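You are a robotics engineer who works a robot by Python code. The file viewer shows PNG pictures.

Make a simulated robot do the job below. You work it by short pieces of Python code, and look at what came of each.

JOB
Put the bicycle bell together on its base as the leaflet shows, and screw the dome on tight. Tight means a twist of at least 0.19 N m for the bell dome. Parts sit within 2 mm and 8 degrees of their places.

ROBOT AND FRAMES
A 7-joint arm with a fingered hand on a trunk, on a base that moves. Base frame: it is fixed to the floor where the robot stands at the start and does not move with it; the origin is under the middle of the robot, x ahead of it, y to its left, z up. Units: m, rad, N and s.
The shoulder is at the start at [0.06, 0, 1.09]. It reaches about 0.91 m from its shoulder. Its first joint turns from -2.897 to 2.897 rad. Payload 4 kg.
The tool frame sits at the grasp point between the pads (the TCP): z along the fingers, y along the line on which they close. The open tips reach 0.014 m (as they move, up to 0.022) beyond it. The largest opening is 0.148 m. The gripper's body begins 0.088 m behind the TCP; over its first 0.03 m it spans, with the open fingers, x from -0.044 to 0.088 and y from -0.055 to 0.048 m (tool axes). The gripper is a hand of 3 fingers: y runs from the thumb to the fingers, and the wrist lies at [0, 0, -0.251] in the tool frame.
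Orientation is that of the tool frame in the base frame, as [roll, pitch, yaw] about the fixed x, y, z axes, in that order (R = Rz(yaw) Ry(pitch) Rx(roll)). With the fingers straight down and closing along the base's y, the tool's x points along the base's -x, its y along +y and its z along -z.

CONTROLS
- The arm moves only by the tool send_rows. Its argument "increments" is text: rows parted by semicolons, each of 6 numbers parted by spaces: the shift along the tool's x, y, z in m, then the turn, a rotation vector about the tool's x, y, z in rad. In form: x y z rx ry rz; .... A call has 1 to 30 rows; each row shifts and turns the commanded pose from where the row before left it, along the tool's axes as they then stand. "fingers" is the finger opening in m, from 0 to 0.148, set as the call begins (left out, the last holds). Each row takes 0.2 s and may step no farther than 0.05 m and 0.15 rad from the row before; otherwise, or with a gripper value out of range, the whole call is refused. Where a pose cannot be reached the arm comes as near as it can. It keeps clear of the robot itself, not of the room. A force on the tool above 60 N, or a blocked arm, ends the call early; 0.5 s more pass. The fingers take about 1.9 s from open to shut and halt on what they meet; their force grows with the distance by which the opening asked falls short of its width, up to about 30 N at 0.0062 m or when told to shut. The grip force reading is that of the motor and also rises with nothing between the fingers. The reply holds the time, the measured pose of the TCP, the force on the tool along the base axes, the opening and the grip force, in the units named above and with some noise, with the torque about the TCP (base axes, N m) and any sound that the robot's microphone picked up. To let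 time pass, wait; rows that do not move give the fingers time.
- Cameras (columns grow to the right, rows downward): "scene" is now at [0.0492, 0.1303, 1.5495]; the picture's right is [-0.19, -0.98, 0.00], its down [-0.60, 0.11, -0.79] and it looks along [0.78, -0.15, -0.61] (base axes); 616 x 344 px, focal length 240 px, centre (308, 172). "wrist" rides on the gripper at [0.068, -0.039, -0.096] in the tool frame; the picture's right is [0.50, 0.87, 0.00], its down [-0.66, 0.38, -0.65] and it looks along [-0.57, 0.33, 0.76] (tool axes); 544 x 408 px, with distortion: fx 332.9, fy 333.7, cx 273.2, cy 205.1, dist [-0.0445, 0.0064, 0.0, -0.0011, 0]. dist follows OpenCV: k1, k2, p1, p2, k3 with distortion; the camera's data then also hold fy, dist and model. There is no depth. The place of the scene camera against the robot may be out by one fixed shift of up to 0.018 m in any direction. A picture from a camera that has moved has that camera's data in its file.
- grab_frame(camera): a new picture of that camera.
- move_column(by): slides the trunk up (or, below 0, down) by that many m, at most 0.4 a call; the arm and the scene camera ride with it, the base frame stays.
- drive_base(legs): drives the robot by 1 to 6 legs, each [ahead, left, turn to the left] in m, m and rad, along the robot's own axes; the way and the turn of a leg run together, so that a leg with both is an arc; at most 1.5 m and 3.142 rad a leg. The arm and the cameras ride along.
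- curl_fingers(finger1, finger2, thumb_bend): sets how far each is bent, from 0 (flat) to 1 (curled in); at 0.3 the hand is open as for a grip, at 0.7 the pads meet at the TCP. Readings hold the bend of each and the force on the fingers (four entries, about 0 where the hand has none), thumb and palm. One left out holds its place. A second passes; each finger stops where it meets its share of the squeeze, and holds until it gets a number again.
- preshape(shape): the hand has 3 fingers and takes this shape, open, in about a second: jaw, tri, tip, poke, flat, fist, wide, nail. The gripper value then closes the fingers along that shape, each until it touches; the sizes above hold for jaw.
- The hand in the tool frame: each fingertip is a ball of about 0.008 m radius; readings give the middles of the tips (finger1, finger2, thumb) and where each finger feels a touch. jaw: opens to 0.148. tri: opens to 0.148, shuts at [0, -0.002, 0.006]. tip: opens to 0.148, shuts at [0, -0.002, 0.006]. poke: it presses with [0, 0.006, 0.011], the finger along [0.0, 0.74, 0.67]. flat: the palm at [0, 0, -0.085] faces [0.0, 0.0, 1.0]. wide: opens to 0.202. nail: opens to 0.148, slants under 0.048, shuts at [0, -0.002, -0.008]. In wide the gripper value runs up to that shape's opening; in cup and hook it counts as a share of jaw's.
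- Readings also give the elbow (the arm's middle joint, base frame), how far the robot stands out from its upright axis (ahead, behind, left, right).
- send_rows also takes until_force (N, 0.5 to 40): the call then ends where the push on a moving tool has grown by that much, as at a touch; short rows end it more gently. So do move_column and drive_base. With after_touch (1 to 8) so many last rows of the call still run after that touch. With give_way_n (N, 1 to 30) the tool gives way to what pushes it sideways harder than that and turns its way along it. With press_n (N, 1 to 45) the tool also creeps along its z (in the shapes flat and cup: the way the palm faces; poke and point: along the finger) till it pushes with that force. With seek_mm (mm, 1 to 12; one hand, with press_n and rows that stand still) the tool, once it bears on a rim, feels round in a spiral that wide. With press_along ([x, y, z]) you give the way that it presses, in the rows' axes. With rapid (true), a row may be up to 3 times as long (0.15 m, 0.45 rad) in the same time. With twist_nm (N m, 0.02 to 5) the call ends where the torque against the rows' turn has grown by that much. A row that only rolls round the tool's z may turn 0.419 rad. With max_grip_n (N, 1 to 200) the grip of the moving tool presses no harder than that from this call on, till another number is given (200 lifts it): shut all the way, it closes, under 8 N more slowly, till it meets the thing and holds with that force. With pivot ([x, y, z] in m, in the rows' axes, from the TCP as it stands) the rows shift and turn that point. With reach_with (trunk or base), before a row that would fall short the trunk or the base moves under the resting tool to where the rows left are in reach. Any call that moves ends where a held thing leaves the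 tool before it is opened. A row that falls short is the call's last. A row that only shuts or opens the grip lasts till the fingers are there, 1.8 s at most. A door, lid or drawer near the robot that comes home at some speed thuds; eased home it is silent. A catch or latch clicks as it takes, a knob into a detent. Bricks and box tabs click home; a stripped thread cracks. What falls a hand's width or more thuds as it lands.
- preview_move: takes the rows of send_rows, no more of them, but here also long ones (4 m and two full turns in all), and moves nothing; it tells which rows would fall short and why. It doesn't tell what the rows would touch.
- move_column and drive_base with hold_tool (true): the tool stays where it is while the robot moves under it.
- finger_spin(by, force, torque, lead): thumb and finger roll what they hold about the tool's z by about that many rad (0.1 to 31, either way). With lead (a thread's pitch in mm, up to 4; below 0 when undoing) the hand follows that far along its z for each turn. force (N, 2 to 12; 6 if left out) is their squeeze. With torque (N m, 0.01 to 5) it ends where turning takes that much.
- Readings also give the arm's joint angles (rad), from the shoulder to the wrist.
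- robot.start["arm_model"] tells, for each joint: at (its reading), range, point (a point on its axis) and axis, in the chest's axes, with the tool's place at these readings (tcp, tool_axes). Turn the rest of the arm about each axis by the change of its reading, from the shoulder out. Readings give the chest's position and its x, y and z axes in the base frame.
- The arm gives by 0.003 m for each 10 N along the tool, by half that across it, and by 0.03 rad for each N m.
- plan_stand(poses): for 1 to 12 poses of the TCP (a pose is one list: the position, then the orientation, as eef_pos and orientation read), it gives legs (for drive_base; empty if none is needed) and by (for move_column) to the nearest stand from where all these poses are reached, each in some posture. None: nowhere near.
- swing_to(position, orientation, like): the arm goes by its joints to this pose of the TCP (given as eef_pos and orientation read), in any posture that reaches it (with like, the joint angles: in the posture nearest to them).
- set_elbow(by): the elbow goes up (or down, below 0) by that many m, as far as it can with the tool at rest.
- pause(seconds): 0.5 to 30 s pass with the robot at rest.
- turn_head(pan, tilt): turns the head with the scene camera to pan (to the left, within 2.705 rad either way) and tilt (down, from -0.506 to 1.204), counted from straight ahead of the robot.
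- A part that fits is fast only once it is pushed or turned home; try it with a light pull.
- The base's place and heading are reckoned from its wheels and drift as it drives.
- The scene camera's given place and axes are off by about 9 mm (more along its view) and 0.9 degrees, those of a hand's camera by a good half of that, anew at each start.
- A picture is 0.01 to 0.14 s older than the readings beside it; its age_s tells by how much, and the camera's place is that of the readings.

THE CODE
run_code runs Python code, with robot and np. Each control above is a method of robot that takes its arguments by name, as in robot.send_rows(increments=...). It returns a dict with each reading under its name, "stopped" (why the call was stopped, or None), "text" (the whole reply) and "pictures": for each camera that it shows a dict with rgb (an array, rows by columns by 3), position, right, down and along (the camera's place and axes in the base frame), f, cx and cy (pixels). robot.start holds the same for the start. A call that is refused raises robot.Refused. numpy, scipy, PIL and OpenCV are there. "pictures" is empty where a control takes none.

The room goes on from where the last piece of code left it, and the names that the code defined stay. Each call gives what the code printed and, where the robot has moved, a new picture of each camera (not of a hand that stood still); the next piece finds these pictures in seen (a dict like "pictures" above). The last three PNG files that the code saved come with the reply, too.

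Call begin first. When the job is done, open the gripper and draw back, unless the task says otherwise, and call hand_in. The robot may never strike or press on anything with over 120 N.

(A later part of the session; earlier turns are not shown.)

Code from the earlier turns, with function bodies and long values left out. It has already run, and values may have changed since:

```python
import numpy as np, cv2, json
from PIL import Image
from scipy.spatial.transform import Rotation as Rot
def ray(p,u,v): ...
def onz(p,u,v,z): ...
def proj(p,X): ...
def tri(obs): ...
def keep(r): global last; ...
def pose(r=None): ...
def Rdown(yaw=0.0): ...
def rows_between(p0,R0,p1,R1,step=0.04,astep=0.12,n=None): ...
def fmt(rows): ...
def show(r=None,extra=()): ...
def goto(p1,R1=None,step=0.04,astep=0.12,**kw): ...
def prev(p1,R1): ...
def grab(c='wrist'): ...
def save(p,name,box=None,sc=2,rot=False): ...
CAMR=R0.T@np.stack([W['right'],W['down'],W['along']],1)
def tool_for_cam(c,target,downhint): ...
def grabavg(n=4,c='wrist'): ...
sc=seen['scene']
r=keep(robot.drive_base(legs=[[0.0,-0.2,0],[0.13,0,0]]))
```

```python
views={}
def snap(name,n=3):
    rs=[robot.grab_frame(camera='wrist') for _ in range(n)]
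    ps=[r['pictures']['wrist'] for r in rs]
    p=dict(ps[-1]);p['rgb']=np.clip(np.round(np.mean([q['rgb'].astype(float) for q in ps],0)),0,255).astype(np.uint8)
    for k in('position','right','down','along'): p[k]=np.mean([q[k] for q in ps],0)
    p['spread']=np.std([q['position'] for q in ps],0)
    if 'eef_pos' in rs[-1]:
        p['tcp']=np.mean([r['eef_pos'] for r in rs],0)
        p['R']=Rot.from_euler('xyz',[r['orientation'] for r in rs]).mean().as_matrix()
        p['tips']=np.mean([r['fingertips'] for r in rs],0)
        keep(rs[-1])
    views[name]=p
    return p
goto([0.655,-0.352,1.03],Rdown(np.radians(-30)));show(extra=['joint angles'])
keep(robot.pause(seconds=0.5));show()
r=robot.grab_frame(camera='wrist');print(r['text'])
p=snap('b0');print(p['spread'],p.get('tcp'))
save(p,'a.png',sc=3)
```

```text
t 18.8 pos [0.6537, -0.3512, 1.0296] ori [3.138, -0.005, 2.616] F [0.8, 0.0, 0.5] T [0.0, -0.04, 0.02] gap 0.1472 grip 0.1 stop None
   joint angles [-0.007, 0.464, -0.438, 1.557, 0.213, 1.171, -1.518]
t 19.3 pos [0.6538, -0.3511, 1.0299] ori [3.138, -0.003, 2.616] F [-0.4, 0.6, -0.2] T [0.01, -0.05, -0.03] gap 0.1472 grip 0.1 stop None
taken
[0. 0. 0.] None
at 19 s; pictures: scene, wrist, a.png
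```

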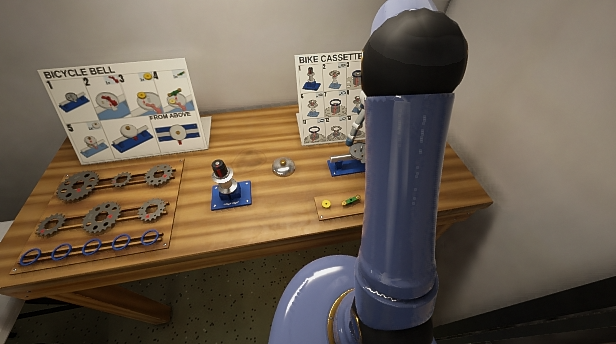

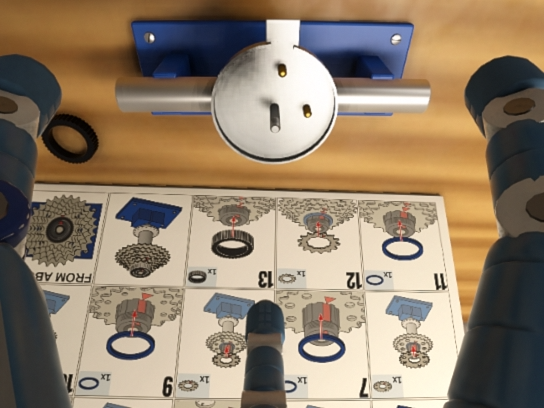

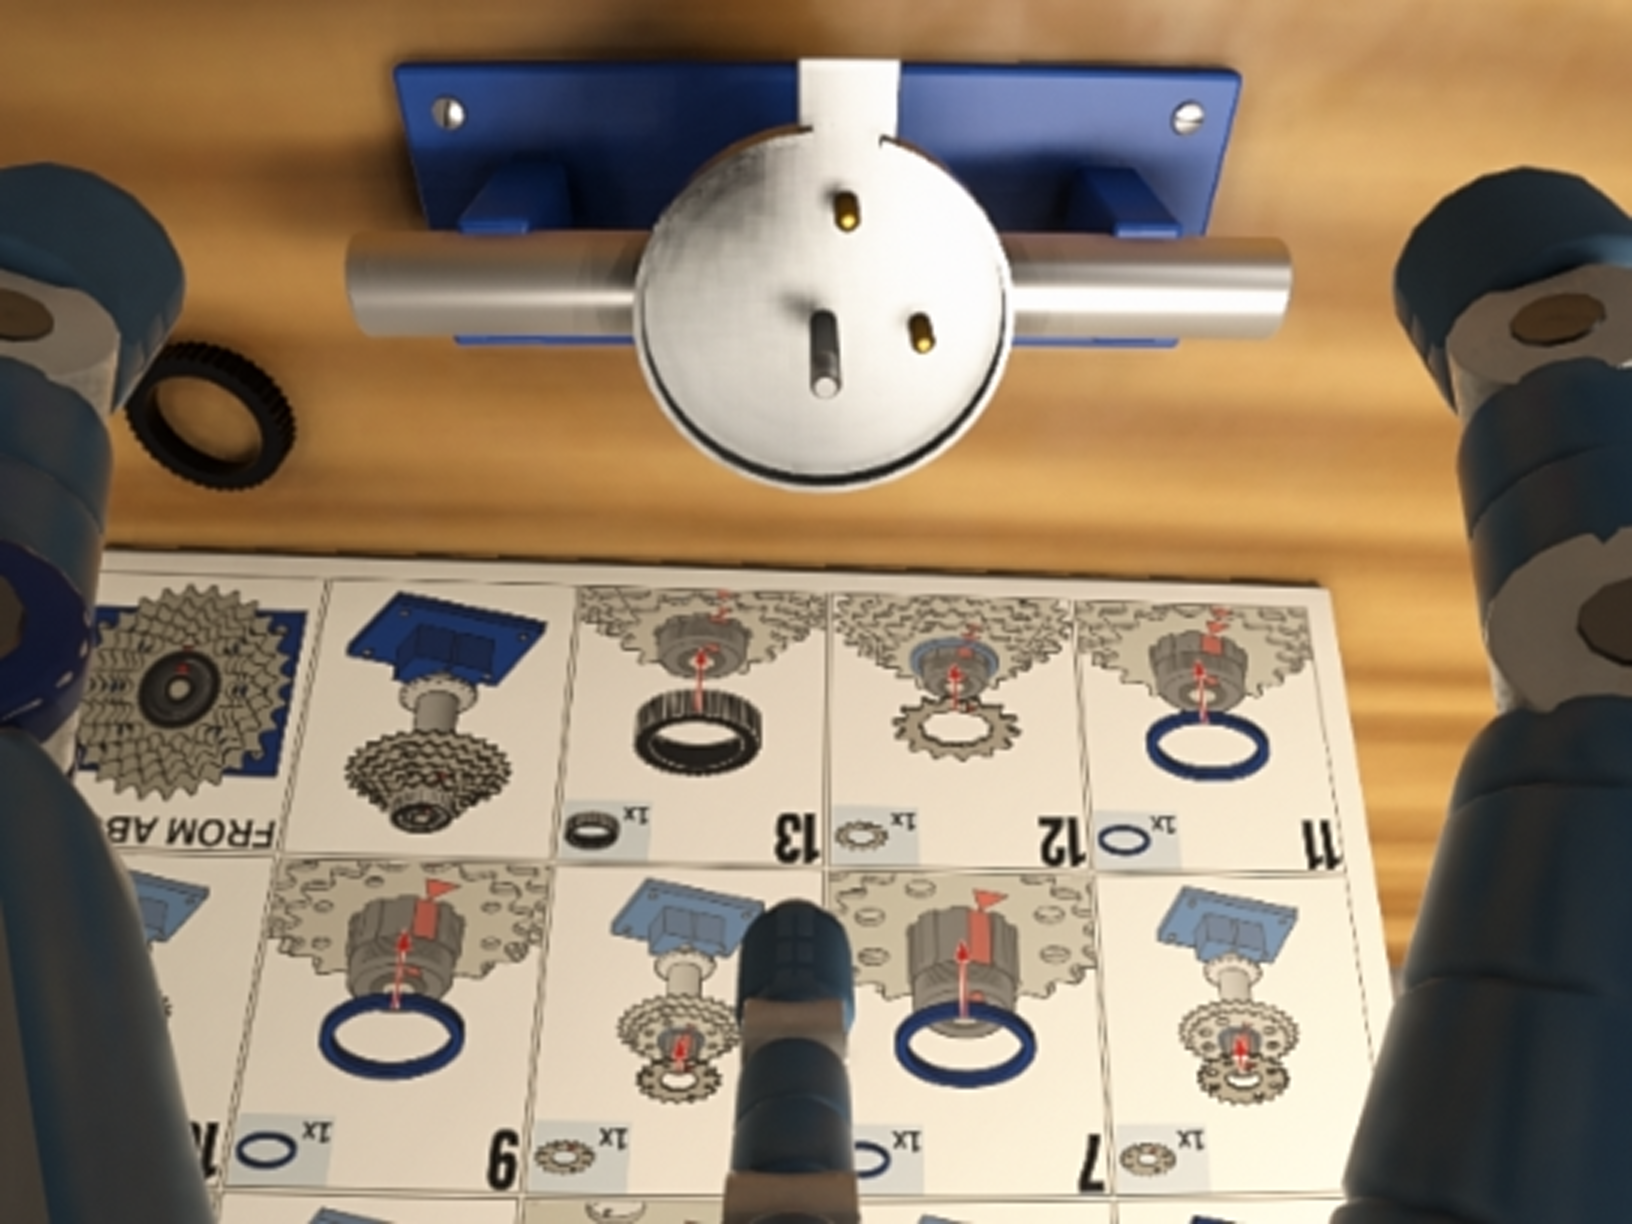

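```python
def snap(name,n=2,wait=0.5):
    r=keep(robot.pause(seconds=wait))
    ps=[grab() for _ in range(n)]
    p=dict(ps[-1]);p['rgb']=np.clip(np.round(np.mean([q['rgb'].astype(float) for q in ps],0)),0,255).astype(np.uint8)
    p['tcp'],p['R']=pose(r);p['tips']=np.array(r['fingertips']);p['q']=r['joint angles']
    views[name]=p
    return p
def campose(p): return np.array(p['position']),np.stack([p['right'],p['down'],p['along']],1)
snap('b0')
plan=[('b1',[0.66,-0.352,0.995],-30),('b2',[0.665,-0.35,1.01],20),('b3',[0.63,-0.31,1.07],10),('b4',[0.665,-0.36,1.01],-80),('b5',[0.665,-0.36,1.01],-125),('b6',[0.61,-0.40,1.06],-70),('b7',[0.58,-0.35,1.01],-30)]
for n,P,y in plan:
    goto(P,Rdown(np.radians(y)));p=snap(n);show(extra=['joint angles'])
    c,Rc=campose(p);print('   cam in tool',p['R'].T@(c-p['tcp']),Rot.from_matrix(CAMR.T@p['R'].T@Rc).as_rotvec())
def mosaic(names,fn,cols=3):
    ims=[views[n]['rgb'] for n in names]
    while len(ims)%cols: ims.append(np.zeros_like(ims[0]))
    Image.fromarray(np.vstack([np.hstack(ims[i:i+cols]) for i in range(0,len(ims),cols)])).save(fn)
mosaic(['b%d'%i for i in range(8)],'a.png')
```

```text
t 21.1 pos [0.658, -0.3523, 0.995] ori [-3.136, 0.001, 2.616] F [0.2, 0.2, 0.4] T [-0.01, -0.03, -0.01] gap 0.1472 grip 0.1 stop None
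   joint angles [0.0, 0.513, -0.422, 1.595, 0.225, 1.084, -1.524]
   cam in tool [ 0.0669 -0.0402 -0.0966] [0.0034 0.0005 0.0005]
t 23.7 pos [0.6675, -0.3503, 1.0095] ori [3.141, 0.0, -2.796] F [0.6, -0.4, -0.8] T [-0.04, 0.02, -0.01] gap 0.1472 grip 0.1 stop None
   joint angles [0.126, 0.503, -0.243, 1.531, 0.129, 1.127, -2.311]
   cam in tool [ 0.0682 -0.0392 -0.095 ] [0.0027 0.0027 0.0016]
t 25.2 pos [0.6326, -0.3094, 1.0704] ori [-3.139, 0.004, -2.958] F [-0.7, 0.3, 0.5] T [0.01, -0.01, 0.01] gap 0.1472 grip 0.0 stop None
   joint angles [0.026, 0.314, -0.267, 1.621, 0.087, 1.215, -2.061]
   cam in tool [ 0.0672 -0.0396 -0.0954] [ 0.001  -0.0004  0.001 ]
t 28.8 pos [0.662, -0.3602, 1.0115] ori [-3.136, -0.009, 1.741] F [0.0, -0.6, 0.3] T [-0.01, 0.0, -0.03] gap 0.1472 grip 0.0 stop None
   joint angles [-0.065, 0.545, -0.555, 1.531, 0.307, 1.161, -0.719]
   cam in tool [ 0.0668 -0.0372 -0.0946] [-0.0014 -0.0012  0.0008]
t 31.1 pos [0.6652, -0.3605, 1.0087] ori [3.133, -0.004, 0.956] F [-1.2, -0.7, -0.3] T [0.03, -0.01, 0.0] gap 0.1472 grip 0.0 stop None
   joint angles [-0.19, 0.592, -0.742, 1.545, 0.422, 1.164, -0.017]
   cam in tool [ 0.0673 -0.0376 -0.0971] [-0.0007 -0.0004 -0.0004]
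t 33.8 pos [0.6112, -0.4, 1.0602] ori [-3.141, -0.001, 1.923] F [0.0, 1.1, 0.1] T [0.02, -0.02, 0.02] gap 0.1472 grip 0.1 stop None
   joint angles [0.002, 0.393, -0.574, 1.597, 0.223, 1.22, -0.97]
   cam in tool [ 0.0668 -0.0388 -0.0968] [ 0.0024  0.0003 -0.0035]
t 35.9 pos [0.5792, -0.351, 1.0099] ori [-3.137, -0.002, 2.619] F [-0.3, -0.2, 0.3] T [0.01, -0.01, 0.02] gap 0.1472 grip 0.1 stop None
   joint angles [-0.035, 0.288, -0.466, 1.88, 0.147, 1.012, -1.541]
   cam in tool [ 0.0676 -0.0389 -0.0964] [ 0.0011 -0.0006  0.0004]
at 36 s; pictures: scene, wrist, a.png
```

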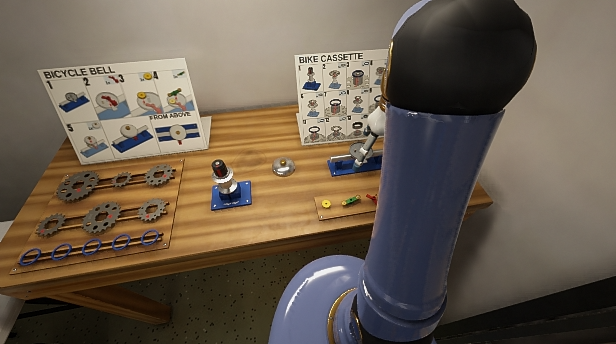

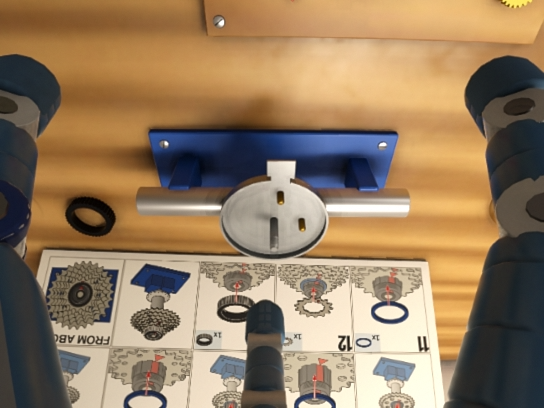

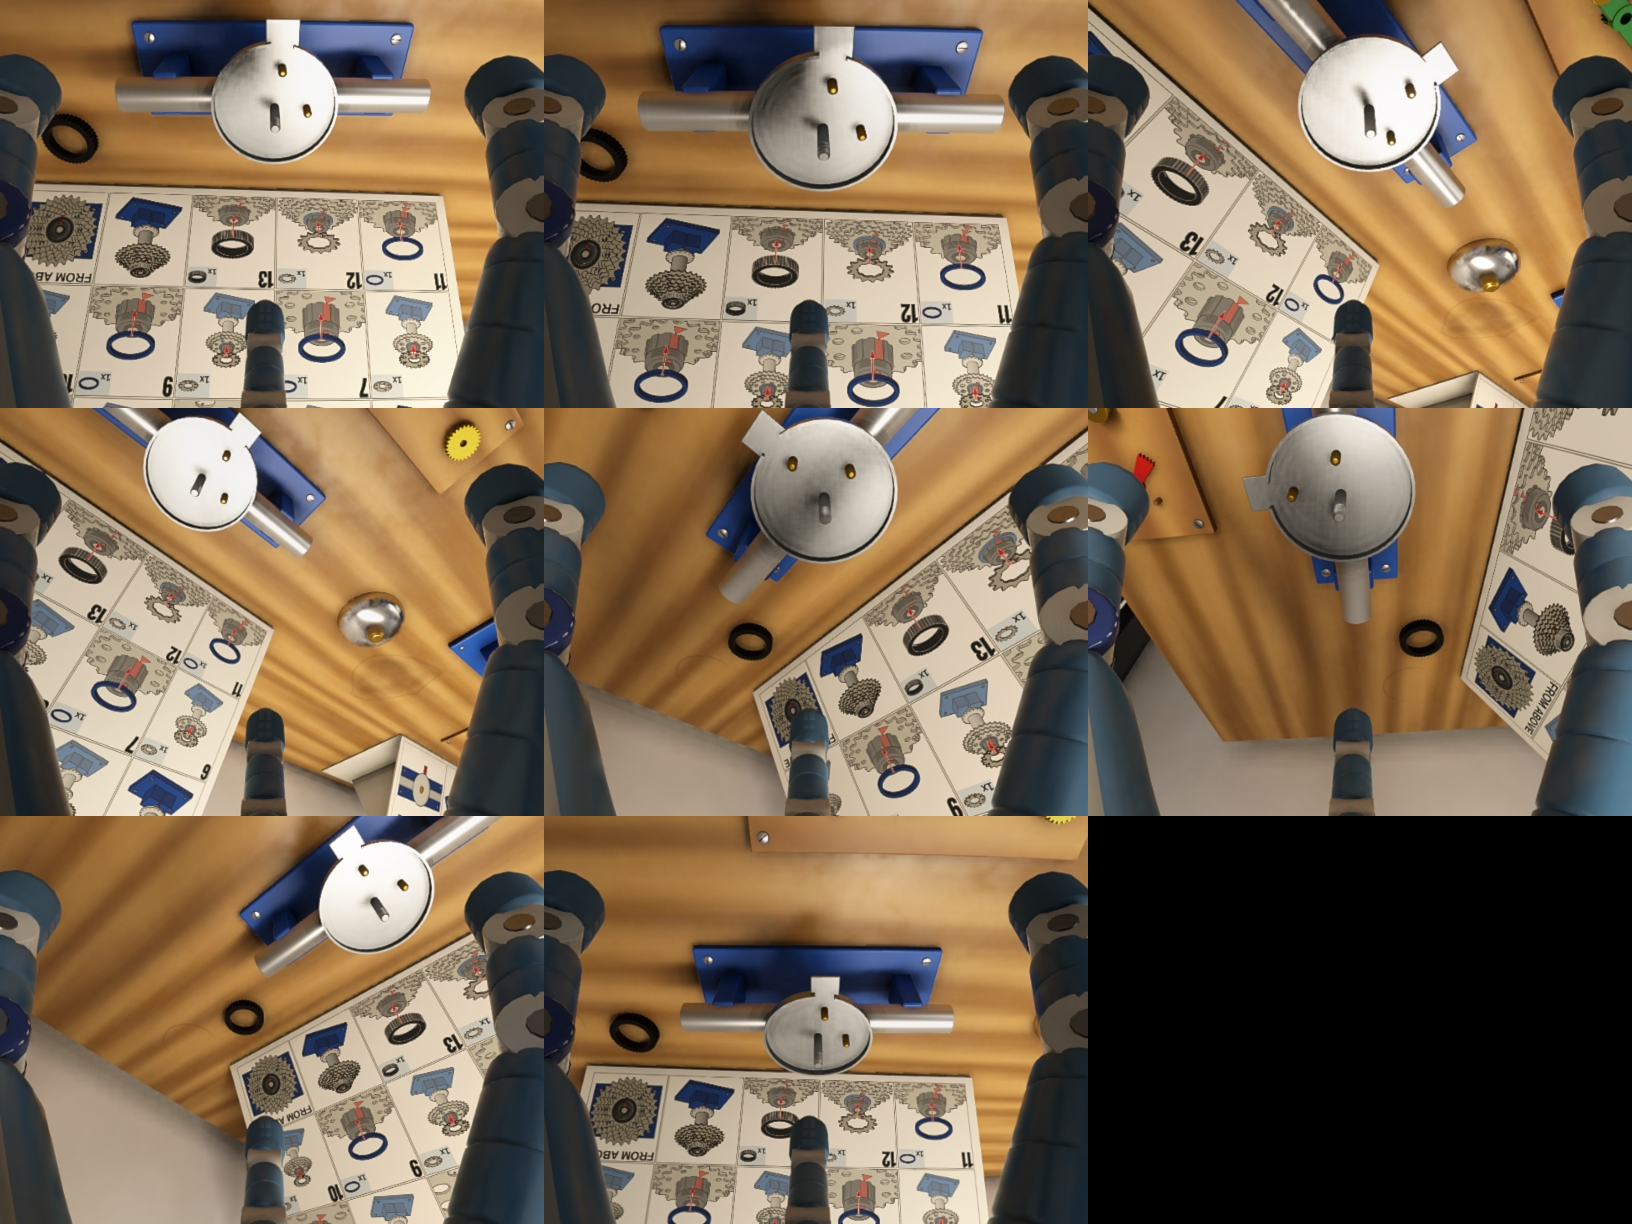

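```python
from scipy.optimize import least_squares
from scipy.sparse import lil_matrix
import itertools,time
K=np.array([[332.9,0,273.2],[0,333.7,205.1],[0,0,1]]);DIST=np.array([-0.0445,0.0064,0,-0.0011,0])
sift=cv2.SIFT_create(contrastThreshold=0.03)
fmask=np.full((408,544),255,np.uint8);fmask[45:,:72]=0;fmask[45:,440:]=0;fmask[292:,236:294]=0
def feats(p):
    if 'kp' not in p:
        g=cv2.cvtColor(p['rgb'],cv2.COLOR_RGB2GRAY);g=cv2.resize(g,None,fx=2,fy=2,interpolation=cv2.INTER_CUBIC)
        kp,d=sift.detectAndCompute(g,cv2.resize(fmask,None,fx=2,fy=2))
        p['kp']=(np.array([k.pt for k in kp])-0.25+0.5)/2-0.5;p['des']=d
    return p['kp'],p['des']
def und(uv): return cv2.undistortPoints(np.asarray(uv,float).reshape(-1,1,2),K,DIST)[:,0]
def tracks(names):
    par={}
    def find(a):
        while par.setdefault(a,a)!=a:a=par[a]
        return a
    for a,b in itertools.combinations(names,2):
        ka,da=feats(views[a]);kb,db=feats(views[b])
        m=[x for x,y in cv2.BFMatcher().knnMatch(da,db,k=2) if x.distance<0.72*y.distance]
        good=[]
        for x in m:
            X,e=tri([(views[a],*ka[x.queryIdx]),(views[b],*kb[x.trainIdx])])
            if np.abs(e).max()<7 and 0.84<X[2]<1.2: good.append(x)
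        for x in good: par[find((a,x.queryIdx))]=find((b,x.trainIdx))
    G={}
    for k in list(par): G.setdefault(find(k),[]).append(k)
    T=[[(n,views[n]['kp'][i]) for n,i in g] for g in G.values() if len(g)>=3 and len({n for n,i in g})==len(g)]
    return T
names=['b%d'%i for i in range(8)]
T=tracks(names);print(len(T),{n:sum(any(a==n for a,_ in t) for t in T) for n in names})
def build(T,names):
    vi=np.array([names.index(n) for t in T for n,_ in t]);pi=np.array([j for j,t in enumerate(T) for _ in t])
    xy=und(np.array([uv for t in T for _,uv in t]));return vi,pi,xy
def resid(C,RR,vi,pi,xy):
    d=np.einsum('nij,nj->ni',RR[vi],np.c_[xy,np.ones(len(xy))]);d/=np.linalg.norm(d,axis=1)[:,None]
    M=np.eye(3)-d[:,:,None]*d[:,None,:];n=pi.max()+1
    A=np.zeros((n,3,3));b=np.zeros((n,3));np.add.at(A,pi,M);np.add.at(b,pi,np.einsum('nij,nj->ni',M,C[vi]))
    X=np.linalg.solve(A,b[:,:,None])[:,:,0]
    c=np.einsum('nji,nj->ni',RR[vi],X[pi]-C[vi]);return (c[:,:2]/c[:,2:]-xy)*333,X
vi,pi,xy=build(T,names)
CAMP0=np.array([0.0675,-0.039,-0.096])
def orth(M): U,_,Vt=np.linalg.svd(M);return U@Vt
for mode in('cam','tcp'):
    if mode=='cam': C0=np.array([campose(views[n])[0] for n in names]);R0=np.array([orth(campose(views[n])[1]) for n in names])
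    else: C0=np.array([views[n]['tcp']+views[n]['R']@CAMP0 for n in names]);R0=np.array([views[n]['R']@orth(CAMR) for n in names])
    def f(x): 
        return np.r_[resid(C0+R0@x[:3],R0@Rot.from_rotvec(x[3:]).as_matrix(),vi,pi,xy)[0].ravel(),x[:3]/0.005*0.5]
    o=least_squares(f,np.zeros(6),loss='soft_l1',f_scale=0.5,x_scale=0.01)
    print(mode,o.x,'median',np.median(np.abs(o.fun)),'before',np.median(np.abs(f(np.zeros(6)))))
```

```text
1064 {'b0': 709, 'b1': 666, 'b2': 542, 'b3': 501, 'b4': 494, 'b5': 176, 'b6': 424, 'b7': 565}
cam [ 0.0021  0.0287 -0.0362  0.0081  0.0015  0.0082] median 0.4043182084909492 before 1.1364480450574583
tcp [ 0.0033  0.0099 -0.0162  0.0035  0.0104 -0.0054] median 0.20709602238342772 before 1.39418265261055
at 36 s; pictures: none, as the robot has not moved
```

```python
def Rt(yaw,tx=0,ty=0): return Rot.from_rotvec(np.radians([tx,ty,0])).as_matrix()@Rdown(np.radians(yaw))
plan=[('c0',[0.64,-0.352,1.03],(-30,0,-25)),('c1',[0.64,-0.352,1.03],(-30,0,18)),('c2',[0.64,-0.37,1.04],(-30,25,0)),('c3',[0.64,-0.33,1.04],(-30,-25,0)),
      ('d0',[0.68,-0.10,0.99],(-30,0,0)),('d1',[0.69,-0.10,0.97],(-90,0,0))]
for n,P,y in plan:
    if n=='d0': goto([0.66,-0.2,1.05],Rt(-30))
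    goto(P,Rt(*y));p=snap(n);show(extra=['joint angles'])
mosaic([q[0] for q in plan],'a.png')
```

```text
t 37.6 pos [0.6384, -0.3511, 1.0302] ori [2.914, 0.376, 2.58] F [-1.5, 0.4, 1.1] T [0.0, -0.01, -0.04] gap 0.1472 grip 0.1 stop None
   joint angles [0.051, 0.162, -0.391, 2.042, 0.433, 0.59, -1.791]
t 39.9 pos [0.6422, -0.3531, 1.0298] ori [-2.979, -0.27, 2.596] F [0.1, 0.3, 0.6] T [-0.01, 0.0, 0.0] gap 0.1472 grip 0.0 stop None
   joint angles [0.026, 0.668, -0.419, 1.264, 0.136, 1.548, -1.468]
t 41.8 pos [0.6403, -0.3699, 1.0403] ori [2.756, -0.21, 2.654] F [1.0, 0.4, 0.1] T [0.02, 0.0, -0.01] gap 0.1472 grip 0.0 stop None
   joint angles [0.323, 0.578, -0.342, 1.4, 0.538, 1.485, -1.806]
t 44.3 pos [0.6396, -0.331, 1.0393] ori [-2.761, 0.204, 2.658] F [0.7, -0.2, 0.9] T [-0.02, -0.01, -0.02] gap 0.1472 grip 0.1 stop None
   joint angles [-0.365, 0.387, -0.525, 1.731, -0.276, 1.04, -1.031]
t 47.1 pos [0.6805, -0.0998, 0.9888] ori [3.139, 0.0, 2.616] F [0.2, 0.4, 0.8] T [0.01, 0.02, -0.01] gap 0.1472 grip 0.1 stop None
   joint angles [-0.435, 0.532, -0.316, 1.56, 0.182, 1.075, -0.972]
t 49.8 pos [0.6898, -0.0994, 0.9714] ori [3.14, -0.003, 1.579] F [0.3, -1.1, -0.3] T [-0.02, 0.0, 0.02] gap 0.1472 grip 0.2 stop None
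   joint angles [-0.574, 0.618, -0.536, 1.543, 0.346, 1.073, -0.052]
at 50 s; pictures: scene, wrist, a.png
```

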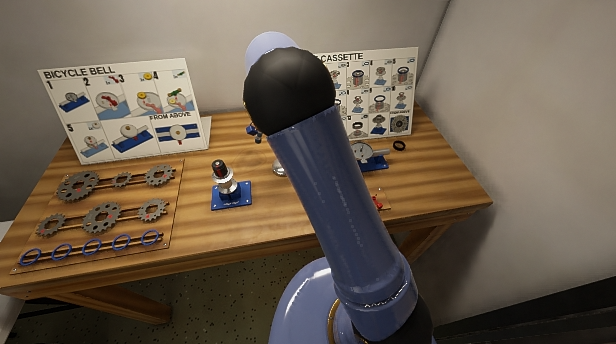

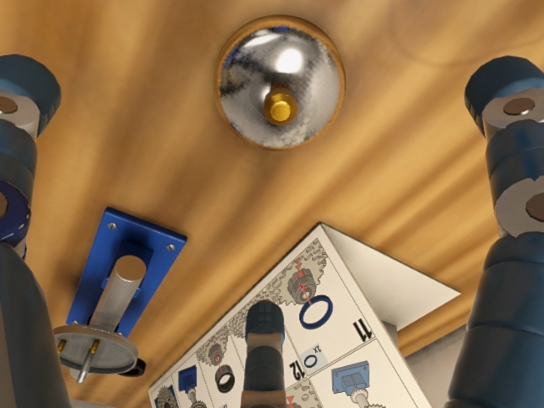

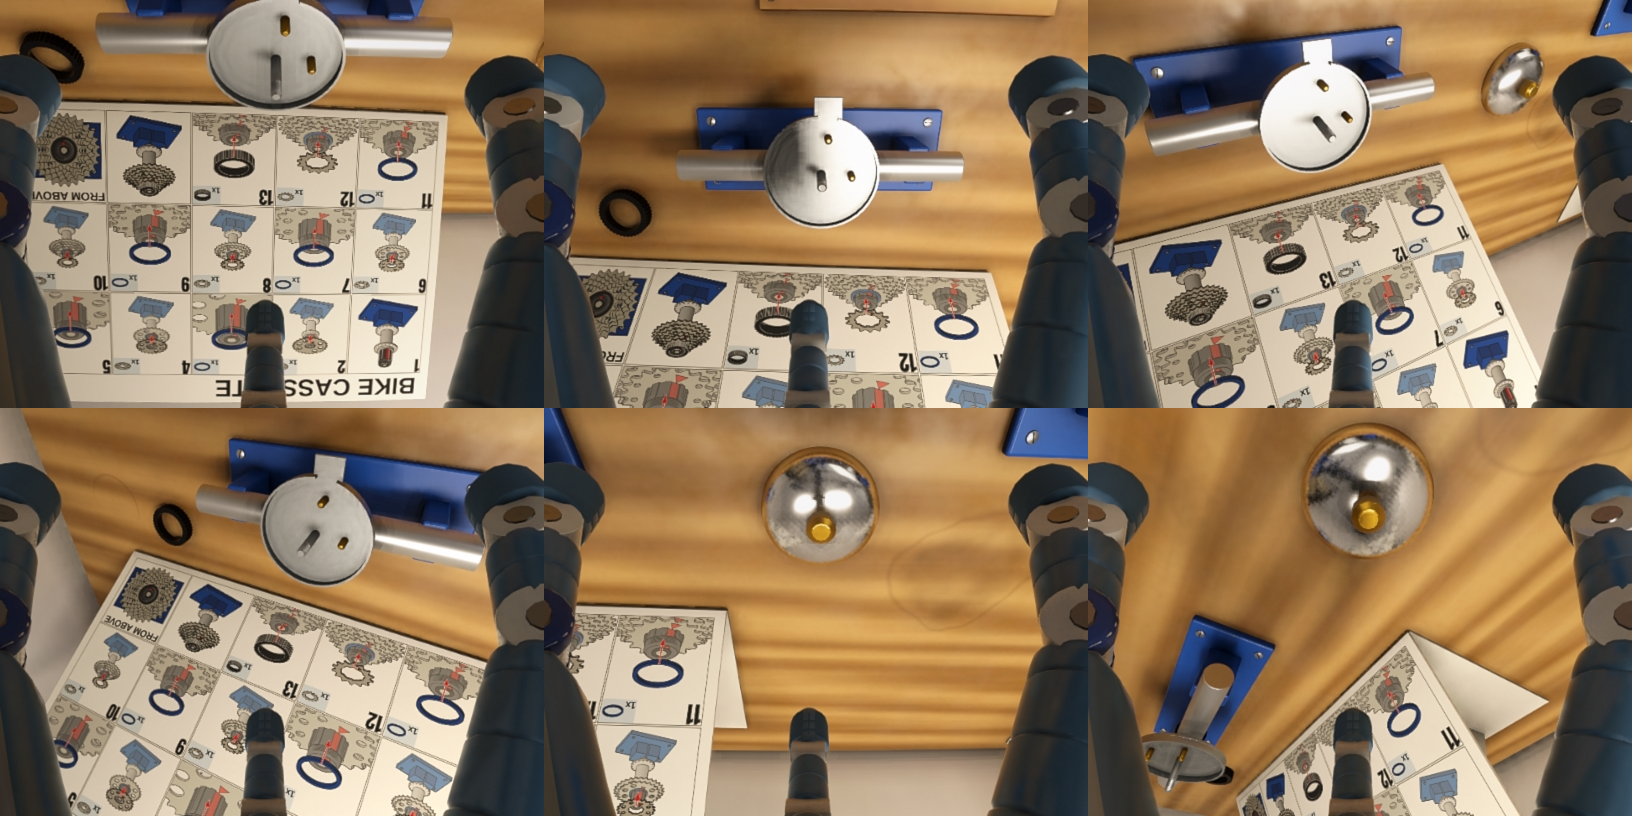

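```python
goto([0.62,-0.18,1.03],Rt(-60))
plan=[('t0',[0.48,-0.28,0.99],(-30,0,0)),('t1',[0.50,-0.345,0.945],(-30,0,0)),('t2',[0.505,-0.35,0.945],(-100,0,0)),('t3',[0.505,-0.275,0.945],(-100,0,0)),
      ('t4',[0.50,-0.275,0.945],(-30,0,0)),('t5',[0.51,-0.205,0.94],(-30,0,0)),('t6',[0.51,-0.205,0.94],(-100,0,0))]
for n,P,y in plan:
    goto(P,Rt(*y));p=snap(n);show(extra=['joint angles'])
mosaic([q[0] for q in plan],'a.png')
```

```text
t 53.1 pos [0.4789, -0.2787, 0.99] ori [-3.139, -0.006, 2.62] F [-0.8, 0.7, 0.4] T [-0.01, -0.01, 0.0] gap 0.1472 grip 0.0 stop None
   joint angles [-0.307, -0.021, -0.559, 2.304, -0.016, 0.86, -1.288]
t 54.8 pos [0.5001, -0.348, 0.9455] ori [3.139, 0.001, 2.615] F [-0.3, 0.4, 0.3] T [-0.03, -0.02, 0.02] gap 0.1472 grip 0.1 stop None
   joint angles [-0.175, 0.222, -0.672, 2.232, 0.208, 0.745, -1.682]
t 57.9 pos [0.5052, -0.3489, 0.9454] ori [3.142, 0.0, 1.395] F [1.1, -0.2, -0.3] T [-0.03, 0.0, -0.02] gap 0.1472 grip 0.1 stop None
   joint angles [-0.377, 0.295, -0.908, 2.213, 0.337, 0.771, -0.578]
t 59.2 pos [0.5039, -0.2747, 0.9449] ori [3.142, 0.0, 1.395] F [-0.2, 0.8, 0.5] T [0.01, 0.0, -0.02] gap 0.1472 grip 0.1 stop None
   joint angles [-0.606, 0.208, -0.901, 2.299, 0.246, 0.728, -0.291]
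t 62.2 pos [0.5011, -0.2756, 0.9462] ori [3.14, 0.0, 2.618] F [0.8, -0.2, -0.5] T [0.01, -0.04, 0.0] gap 0.1472 grip 0.0 stop None
   joint angles [-0.389, 0.157, -0.66, 2.307, 0.148, 0.714, -1.422]
t 63.6 pos [0.5091, -0.2027, 0.9399] ori [-3.141, 0.001, 2.617] F [0.9, 0.0, -0.1] T [0.01, -0.03, 0.02] gap 0.1472 grip 0.0 stop None
   joint angles [-0.604, 0.178, -0.639, 2.313, 0.161, 0.693, -1.197]
t 66.7 pos [0.5113, -0.2062, 0.9375] ori [-3.137, 0.002, 1.394] F [-0.3, 0.4, 0.6] T [0.01, -0.02, 0.0] gap 0.1472 grip 0.0 stop None
   joint angles [-0.738, 0.211, -0.806, 2.307, 0.234, 0.707, -0.059]
at 67 s; pictures: scene, wrist, a.png
```

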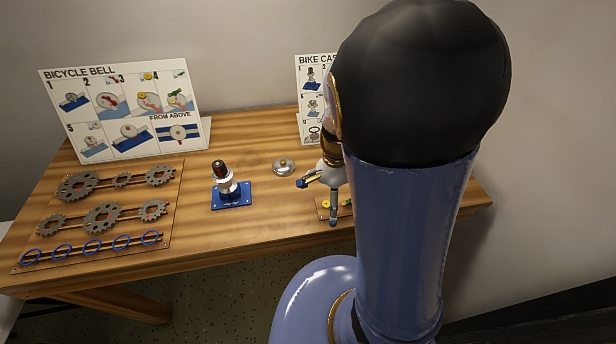

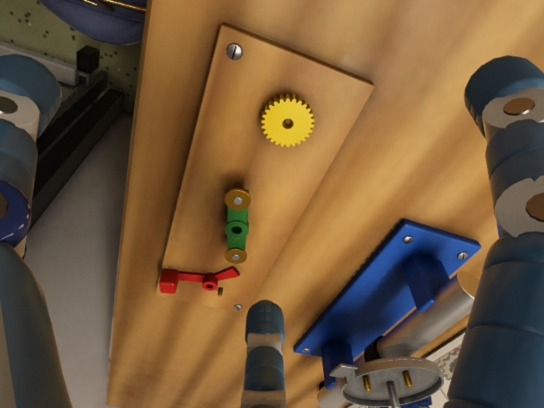

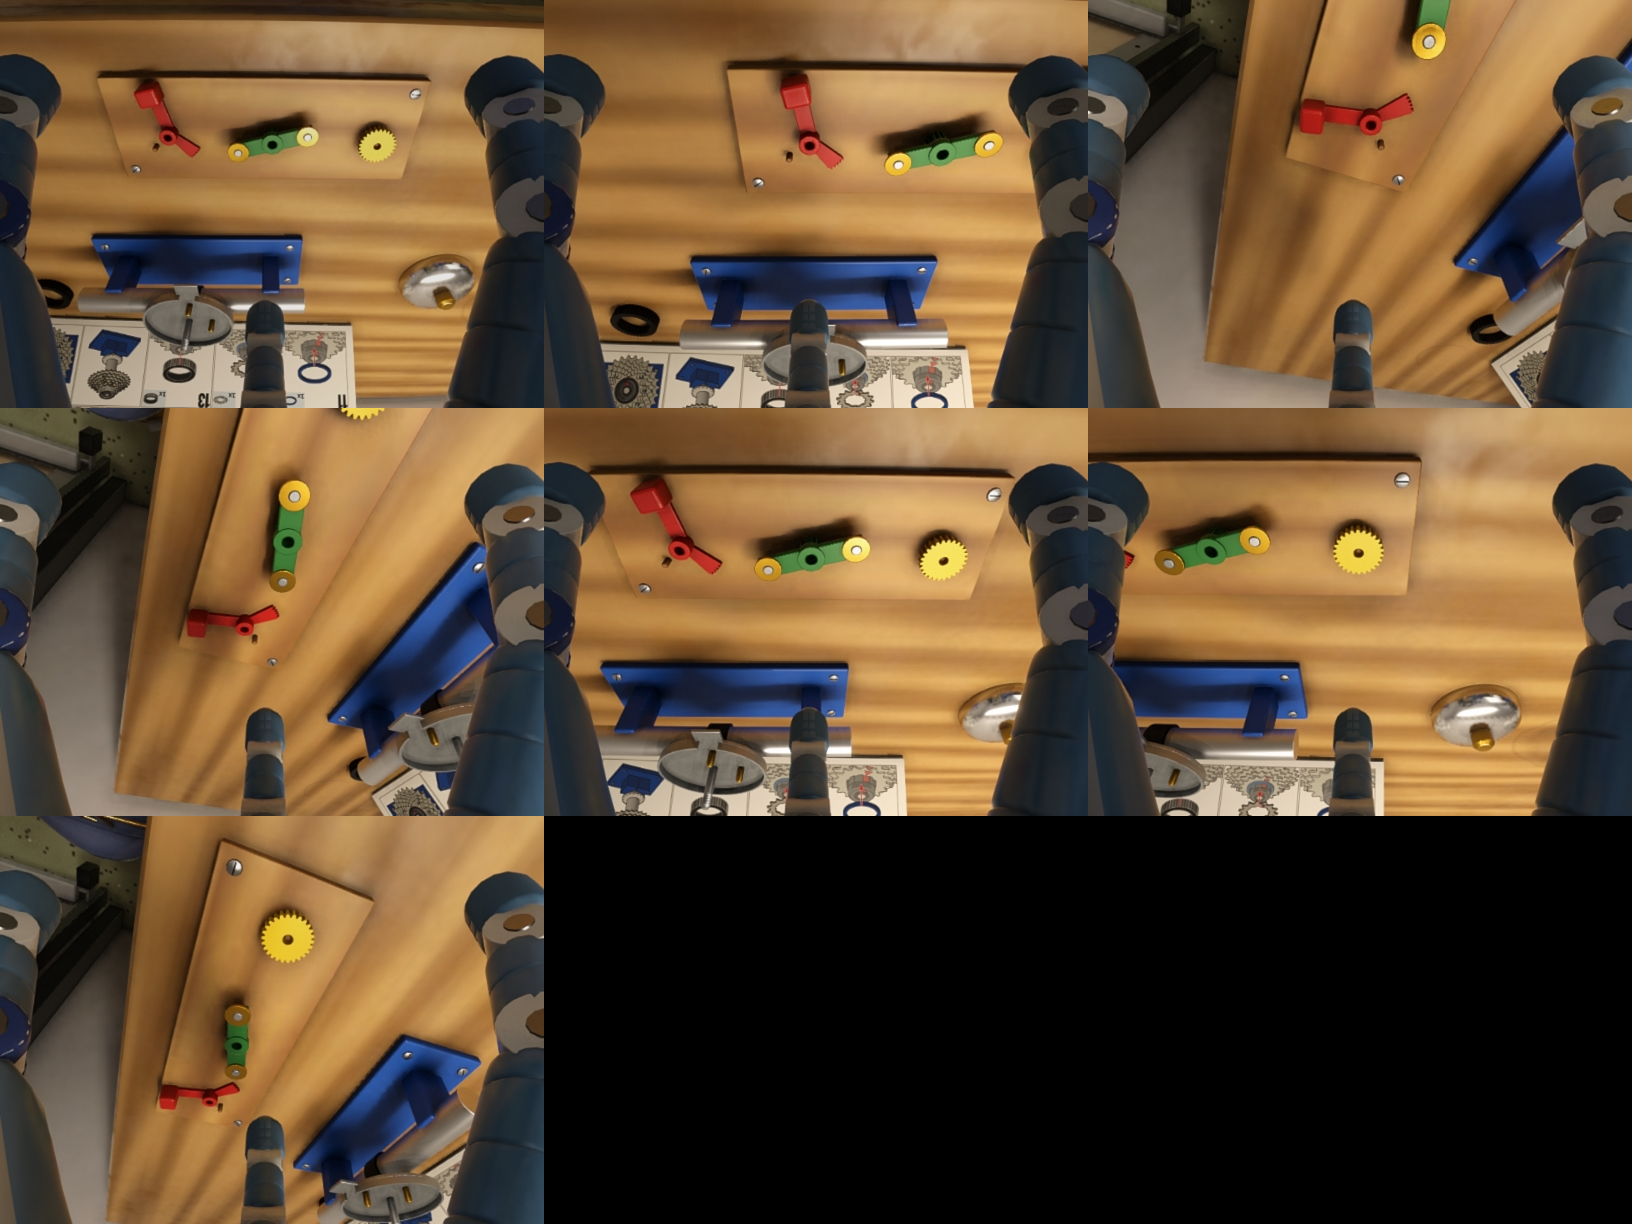

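```python
def crop(p,c,h=50,sc=6):
    im=cv2.copyMakeBorder(p['rgb'],100,100,100,100,cv2.BORDER_CONSTANT)
    u,v=int(round(c[0]))+100,int(round(c[1]))+100
    return cv2.resize(im[v-h:v+h,u-h:u+h],None,fx=sc,fy=sc,interpolation=cv2.INTER_CUBIC)
Image.fromarray(np.vstack([np.hstack([crop(views['t1'],(265,120),55,5),crop(views['t2'],(270,120),65,5)[50:600,50:600],crop(views['t3'],(235,215),55,5)]),
 np.hstack([crop(views['t1'],(400,150),55,5),crop(views['t5'],(125,140),55,5),crop(views['t4'],(400,150),55,5)])])).save('a.png')
names=['b%d'%i for i in range(8)]+['c0','c1','c2','c3']
t0=time.time()
T=tracks(names);print(len(T),{n:sum(any(a==n for a,_ in t) for t in T) for n in names},time.time()-t0)
vi,pi,xy=build(T,names)
nv=len(names)
Pt=np.array([views[n]['tcp'] for n in names]);Rtt=np.array([views[n]['R'] for n in names])
CR=orth(CAMR)
def model(x):
    cp=CAMP0+x[:3];cr=CR@Rot.from_rotvec(x[3:6]).as_matrix()
    d=x[6:].reshape(nv,6)
    Rr=Rot.from_rotvec(d[:,3:]).as_matrix()@Rtt
    return Pt+d[:,:3]+Rr@cp,Rr@cr
def f(x):
    C,RR=model(x);d=x[6:].reshape(nv,6)
    e,X=resid(C,RR,vi,pi,xy)
    e=e/0.15;a=np.linalg.norm(e,axis=1);w=np.sqrt(4*np.log1p(a*a/4))/np.maximum(a,1e-9)
    return np.r_[(e*w[:,None]).ravel()*0.5,x[:3]/0.004,x[3:6]/0.01,(d[:,:3]/0.0004).ravel(),(d[:,3:]/0.002).ravel()]
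o=least_squares(f,np.zeros(6+6*nv),x_scale=0.001,max_nfev=25)
print(o.x[:6],time.time()-t0);print(o.x[6:].reshape(nv,6)*1000)
C,RR=model(o.x);e,X=resid(C,RR,vi,pi,xy);print(np.median(np.abs(e)))
print('sd',np.sqrt(np.diag(np.linalg.inv(o.jac.T@o.jac)))[:6])
for i,n in enumerate(names):
    c,Rc=campose(views[n]);print(n,Rtt[i].T@(C[i]-c)*1000,Rot.from_matrix(Rc.T@RR[i]).as_rotvec()*1000)
```

```text
1856 {'b0': 980, 'b1': 894, 'b2': 710, 'b3': 714, 'b4': 608, 'b5': 192, 'b6': 548, 'b7': 788, 'c0': 819, 'c1': 699, 'c2': 830, 'c3': 849} 26.353994369506836
[ 0.0029  0.0009  0.0033  0.0046  0.0114 -0.0014] 36.2829864025116
[[-0.1702 -0.08    0.4249 -0.3527 -0.5147  0.4074]
 [ 0.1273  0.0574  0.1913  0.5272 -0.2782 -0.016 ]
 [ 0.4432  0.1711 -0.0465  0.2456  2.0841  0.6404]
 [-0.0966 -0.5876  0.0826 -0.3067 -0.3778 -0.8041]
 [ 0.741  -0.3169 -0.6645 -0.539  -1.6334  0.2004]
 [-0.2298  0.0065  0.0235 -0.6406  0.6308  0.5492]
 [ 0.0622  0.0285 -0.5936 -0.4605 -0.0854  1.321 ]
 [ 0.0406  0.1991  0.1135 -0.1621 -0.1694  0.5132]
 [ 0.0284 -0.057   0.0129  0.4884  1.9854 -2.7462]
 [-0.1115  0.3762 -0.5429  0.4439 -0.5322 -1.1432]
 [-0.4381  0.0189  0.2046  0.0557 -0.3266  1.9613]
 [-0.3968  0.1874  0.7985 -1.1997  0.0953 -0.9098]]
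0.1107526366623858
sd [0.0003 0.0003 0.0006 0.001  0.0016 0.0018]
b0 [3.8398 2.1034 4.0302] [ 2.8052 11.5276 -3.6611]
b1 [3.4789 2.1409 3.7403] [ 0.9117 11.3583 -1.5719]
b2 [1.4898 1.0282 2.2409] [ 3.0613 10.4739 -2.3884]
b3 [3.4418 0.9969 2.5607] [ 3.5381 10.8919 -2.1879]
b4 [ 3.2182 -0.387   2.6351] [ 4.5133 13.4155 -1.777 ]
b5 [ 3.0689 -0.7316  4.3565] [ 4.6103 11.7996 -1.8048]
b6 [3.6424 0.7234 4.7008] [ 1.7751 11.8092  0.8643]
b7 [2.8937 0.9786 3.5545] [ 3.3193 12.2673 -2.3179]
c0 [3.7259 1.2846 3.4071] [ 4.1888 12.3658 -1.9973]
c1 [1.5182 0.7135 3.9339] [ 3.6267 11.1429 -1.114 ]
c2 [3.0044 0.2815 4.8041] [ 4.0156 11.819  -2.1917]
c3 [3.2192 1.0139 3.6471] [ 2.3861 12.7641 -2.5706]
at 67 s; pictures: a.png
```

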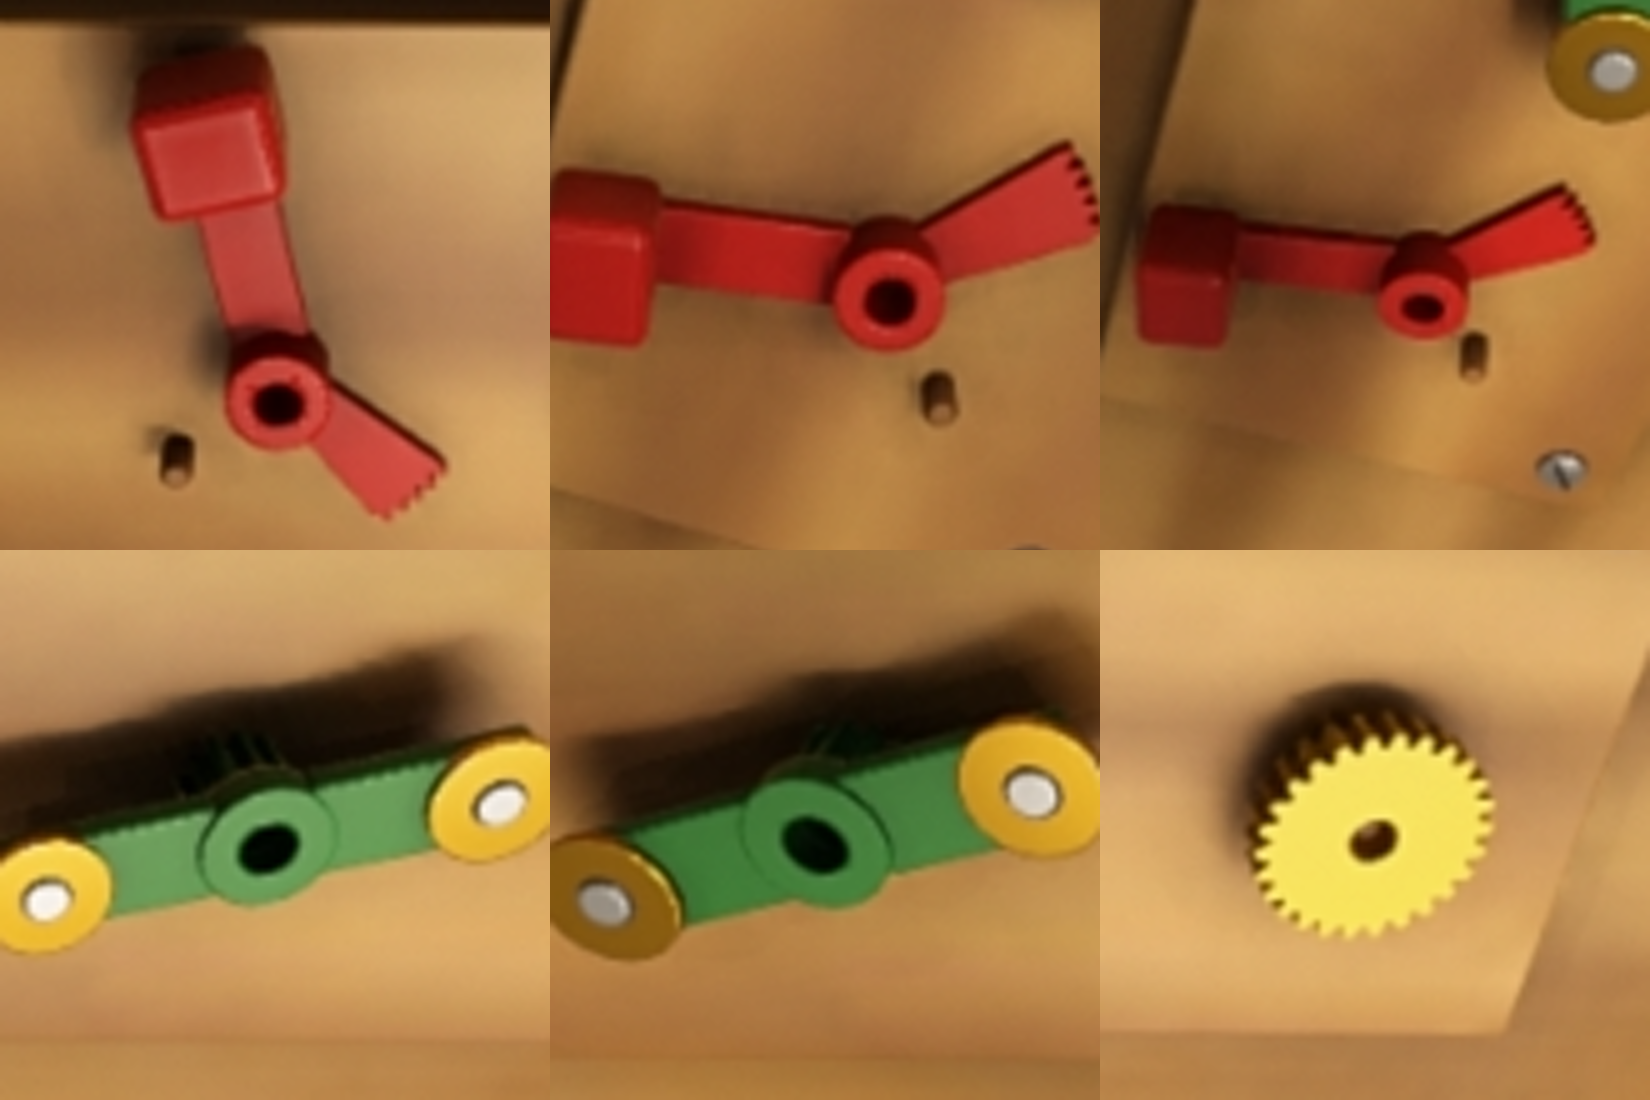

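```python
CP=CAMP0+o.x[:3];CRc=CR@Rot.from_rotvec(o.x[3:6]).as_matrix()
print(CP,CRc)
def setcam(p,c,Rc):
    p.setdefault('raw',campose(p))
    p['position']=c;p['right'],p['down'],p['along']=Rc[:,0],Rc[:,1],Rc[:,2]
for n,p in views.items():
    if n in names: i=names.index(n);setcam(p,C[i],RR[i])
    else: setcam(p,p['tcp']+p['R']@CP,p['R']@CRc)
MAPX=X.copy();MAPT=T
def rd(n=3,wait=0.5):
    rs=[keep(robot.pause(seconds=wait)) for _ in range(n)]
    P=np.mean([r['eef_pos'] for r in rs],0);R=Rot.from_euler('xyz',[r['orientation'] for r in rs]).mean().as_matrix()
    return P,R,rs
def snap(name,n=2,nr=3):
    P,R,rs=rd(nr)
    ps=[grab() for _ in range(n)]
    p=dict(ps[-1]);p['rgb']=np.clip(np.round(np.mean([q['rgb'].astype(float) for q in ps],0)),0,255).astype(np.uint8)
    p['tcp'],p['R']=P,R;p['tips']=np.mean([r['fingertips'] for r in rs],0);p['q']=rs[-1]['joint angles'];p['F']=np.mean([r['ft_force'] for r in rs],0)
    setcam(p,P+R@CP,R@CRc);views[name]=p
    return p
def zoom(p,c,h=40,sc=7,pts=None,grid=10,label=''):
    u0,v0=int(round(c[0]))-h,int(round(c[1]))-h
    im=np.ascontiguousarray(crop(p,c,h,sc))
    f=lambda uv:(np.asarray(uv)-[u0,v0]+0.5)*sc-0.5
    if grid:
        for u in range((u0//grid+1)*grid,u0+2*h,grid):
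            x=int(round(f([u,0])[0]));cv2.line(im,(x,0),(x,8),(0,255,255),1);cv2.putText(im,str(u),(x-14,22),0,0.4,(0,255,255),1)
        for v in range((v0//grid+1)*grid,v0+2*h,grid):
            y=int(round(f([0,v])[1]));cv2.line(im,(0,y),(8,y),(0,255,255),1);cv2.putText(im,str(v),(10,y+4),0,0.4,(0,255,255),1)
    if pts is not None:
        for k,P in enumerate(pts):
            col=[(0,255,0),(255,0,255),(0,200,255),(255,80,0),(0,0,255),(255,255,255)][k%6]
            for q in f(proj(p,np.array(P,float))): cv2.circle(im,(int(round(q[0]*16)),int(round(q[1]*16))),20,col,-1,cv2.LINE_AA,4)
    cv2.putText(im,label,(30,im.shape[0]-10),0,0.6,(0,255,255),2)
    return im
def sheet(ims,fn='a.png',cols=3):
    ims=list(ims)
    while len(ims)%cols: ims.append(np.zeros_like(ims[0]))
    Image.fromarray(np.vstack([np.hstack(ims[i:i+cols]) for i in range(0,len(ims),cols)])).save(fn)
def circ(c,r,n=24): a=np.linspace(0,2*np.pi,n,endpoint=False);return np.array(c)+r*np.c_[np.cos(a),np.sin(a),0*a]
V=views
Xp,e=tri([(V['b0'],275,129),(V['b1'],279.5,156),(V['b4'],280.5,110.5),(V['b5'],252,108),(V['c1'],278,188),(V['b7'],274,246)]);print(Xp,e)
sheet([zoom(V[n],proj(V[n],Xp+[-0.008,0.008,-0.018])[0],55,5,label=n) for n in['b1','b2','b4','b5','c0','b7']])
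sheet([zoom(V[n],proj(V[n],Xp+[-0.008,0.008,-0.015])[0],45,6,label=n) for n in['c2','c3','t4','d1','t6','c1']],'b.png')
```

```text
[ 0.0704 -0.0381 -0.0927] [[ 0.5076 -0.6561 -0.5585]
 [ 0.8616  0.3804  0.3361]
 [-0.008  -0.6518  0.7583]]
[ 0.661  -0.3457  0.9562] [array([-0.3, -1. ]), array([-0.4, -0.6]), array([ 1.4, -0.2]), array([ 0. , -0.7]), array([-0.4, -0.7]), array([-0.3,  1.5])]
at 67 s; pictures: a.png, b.png
```

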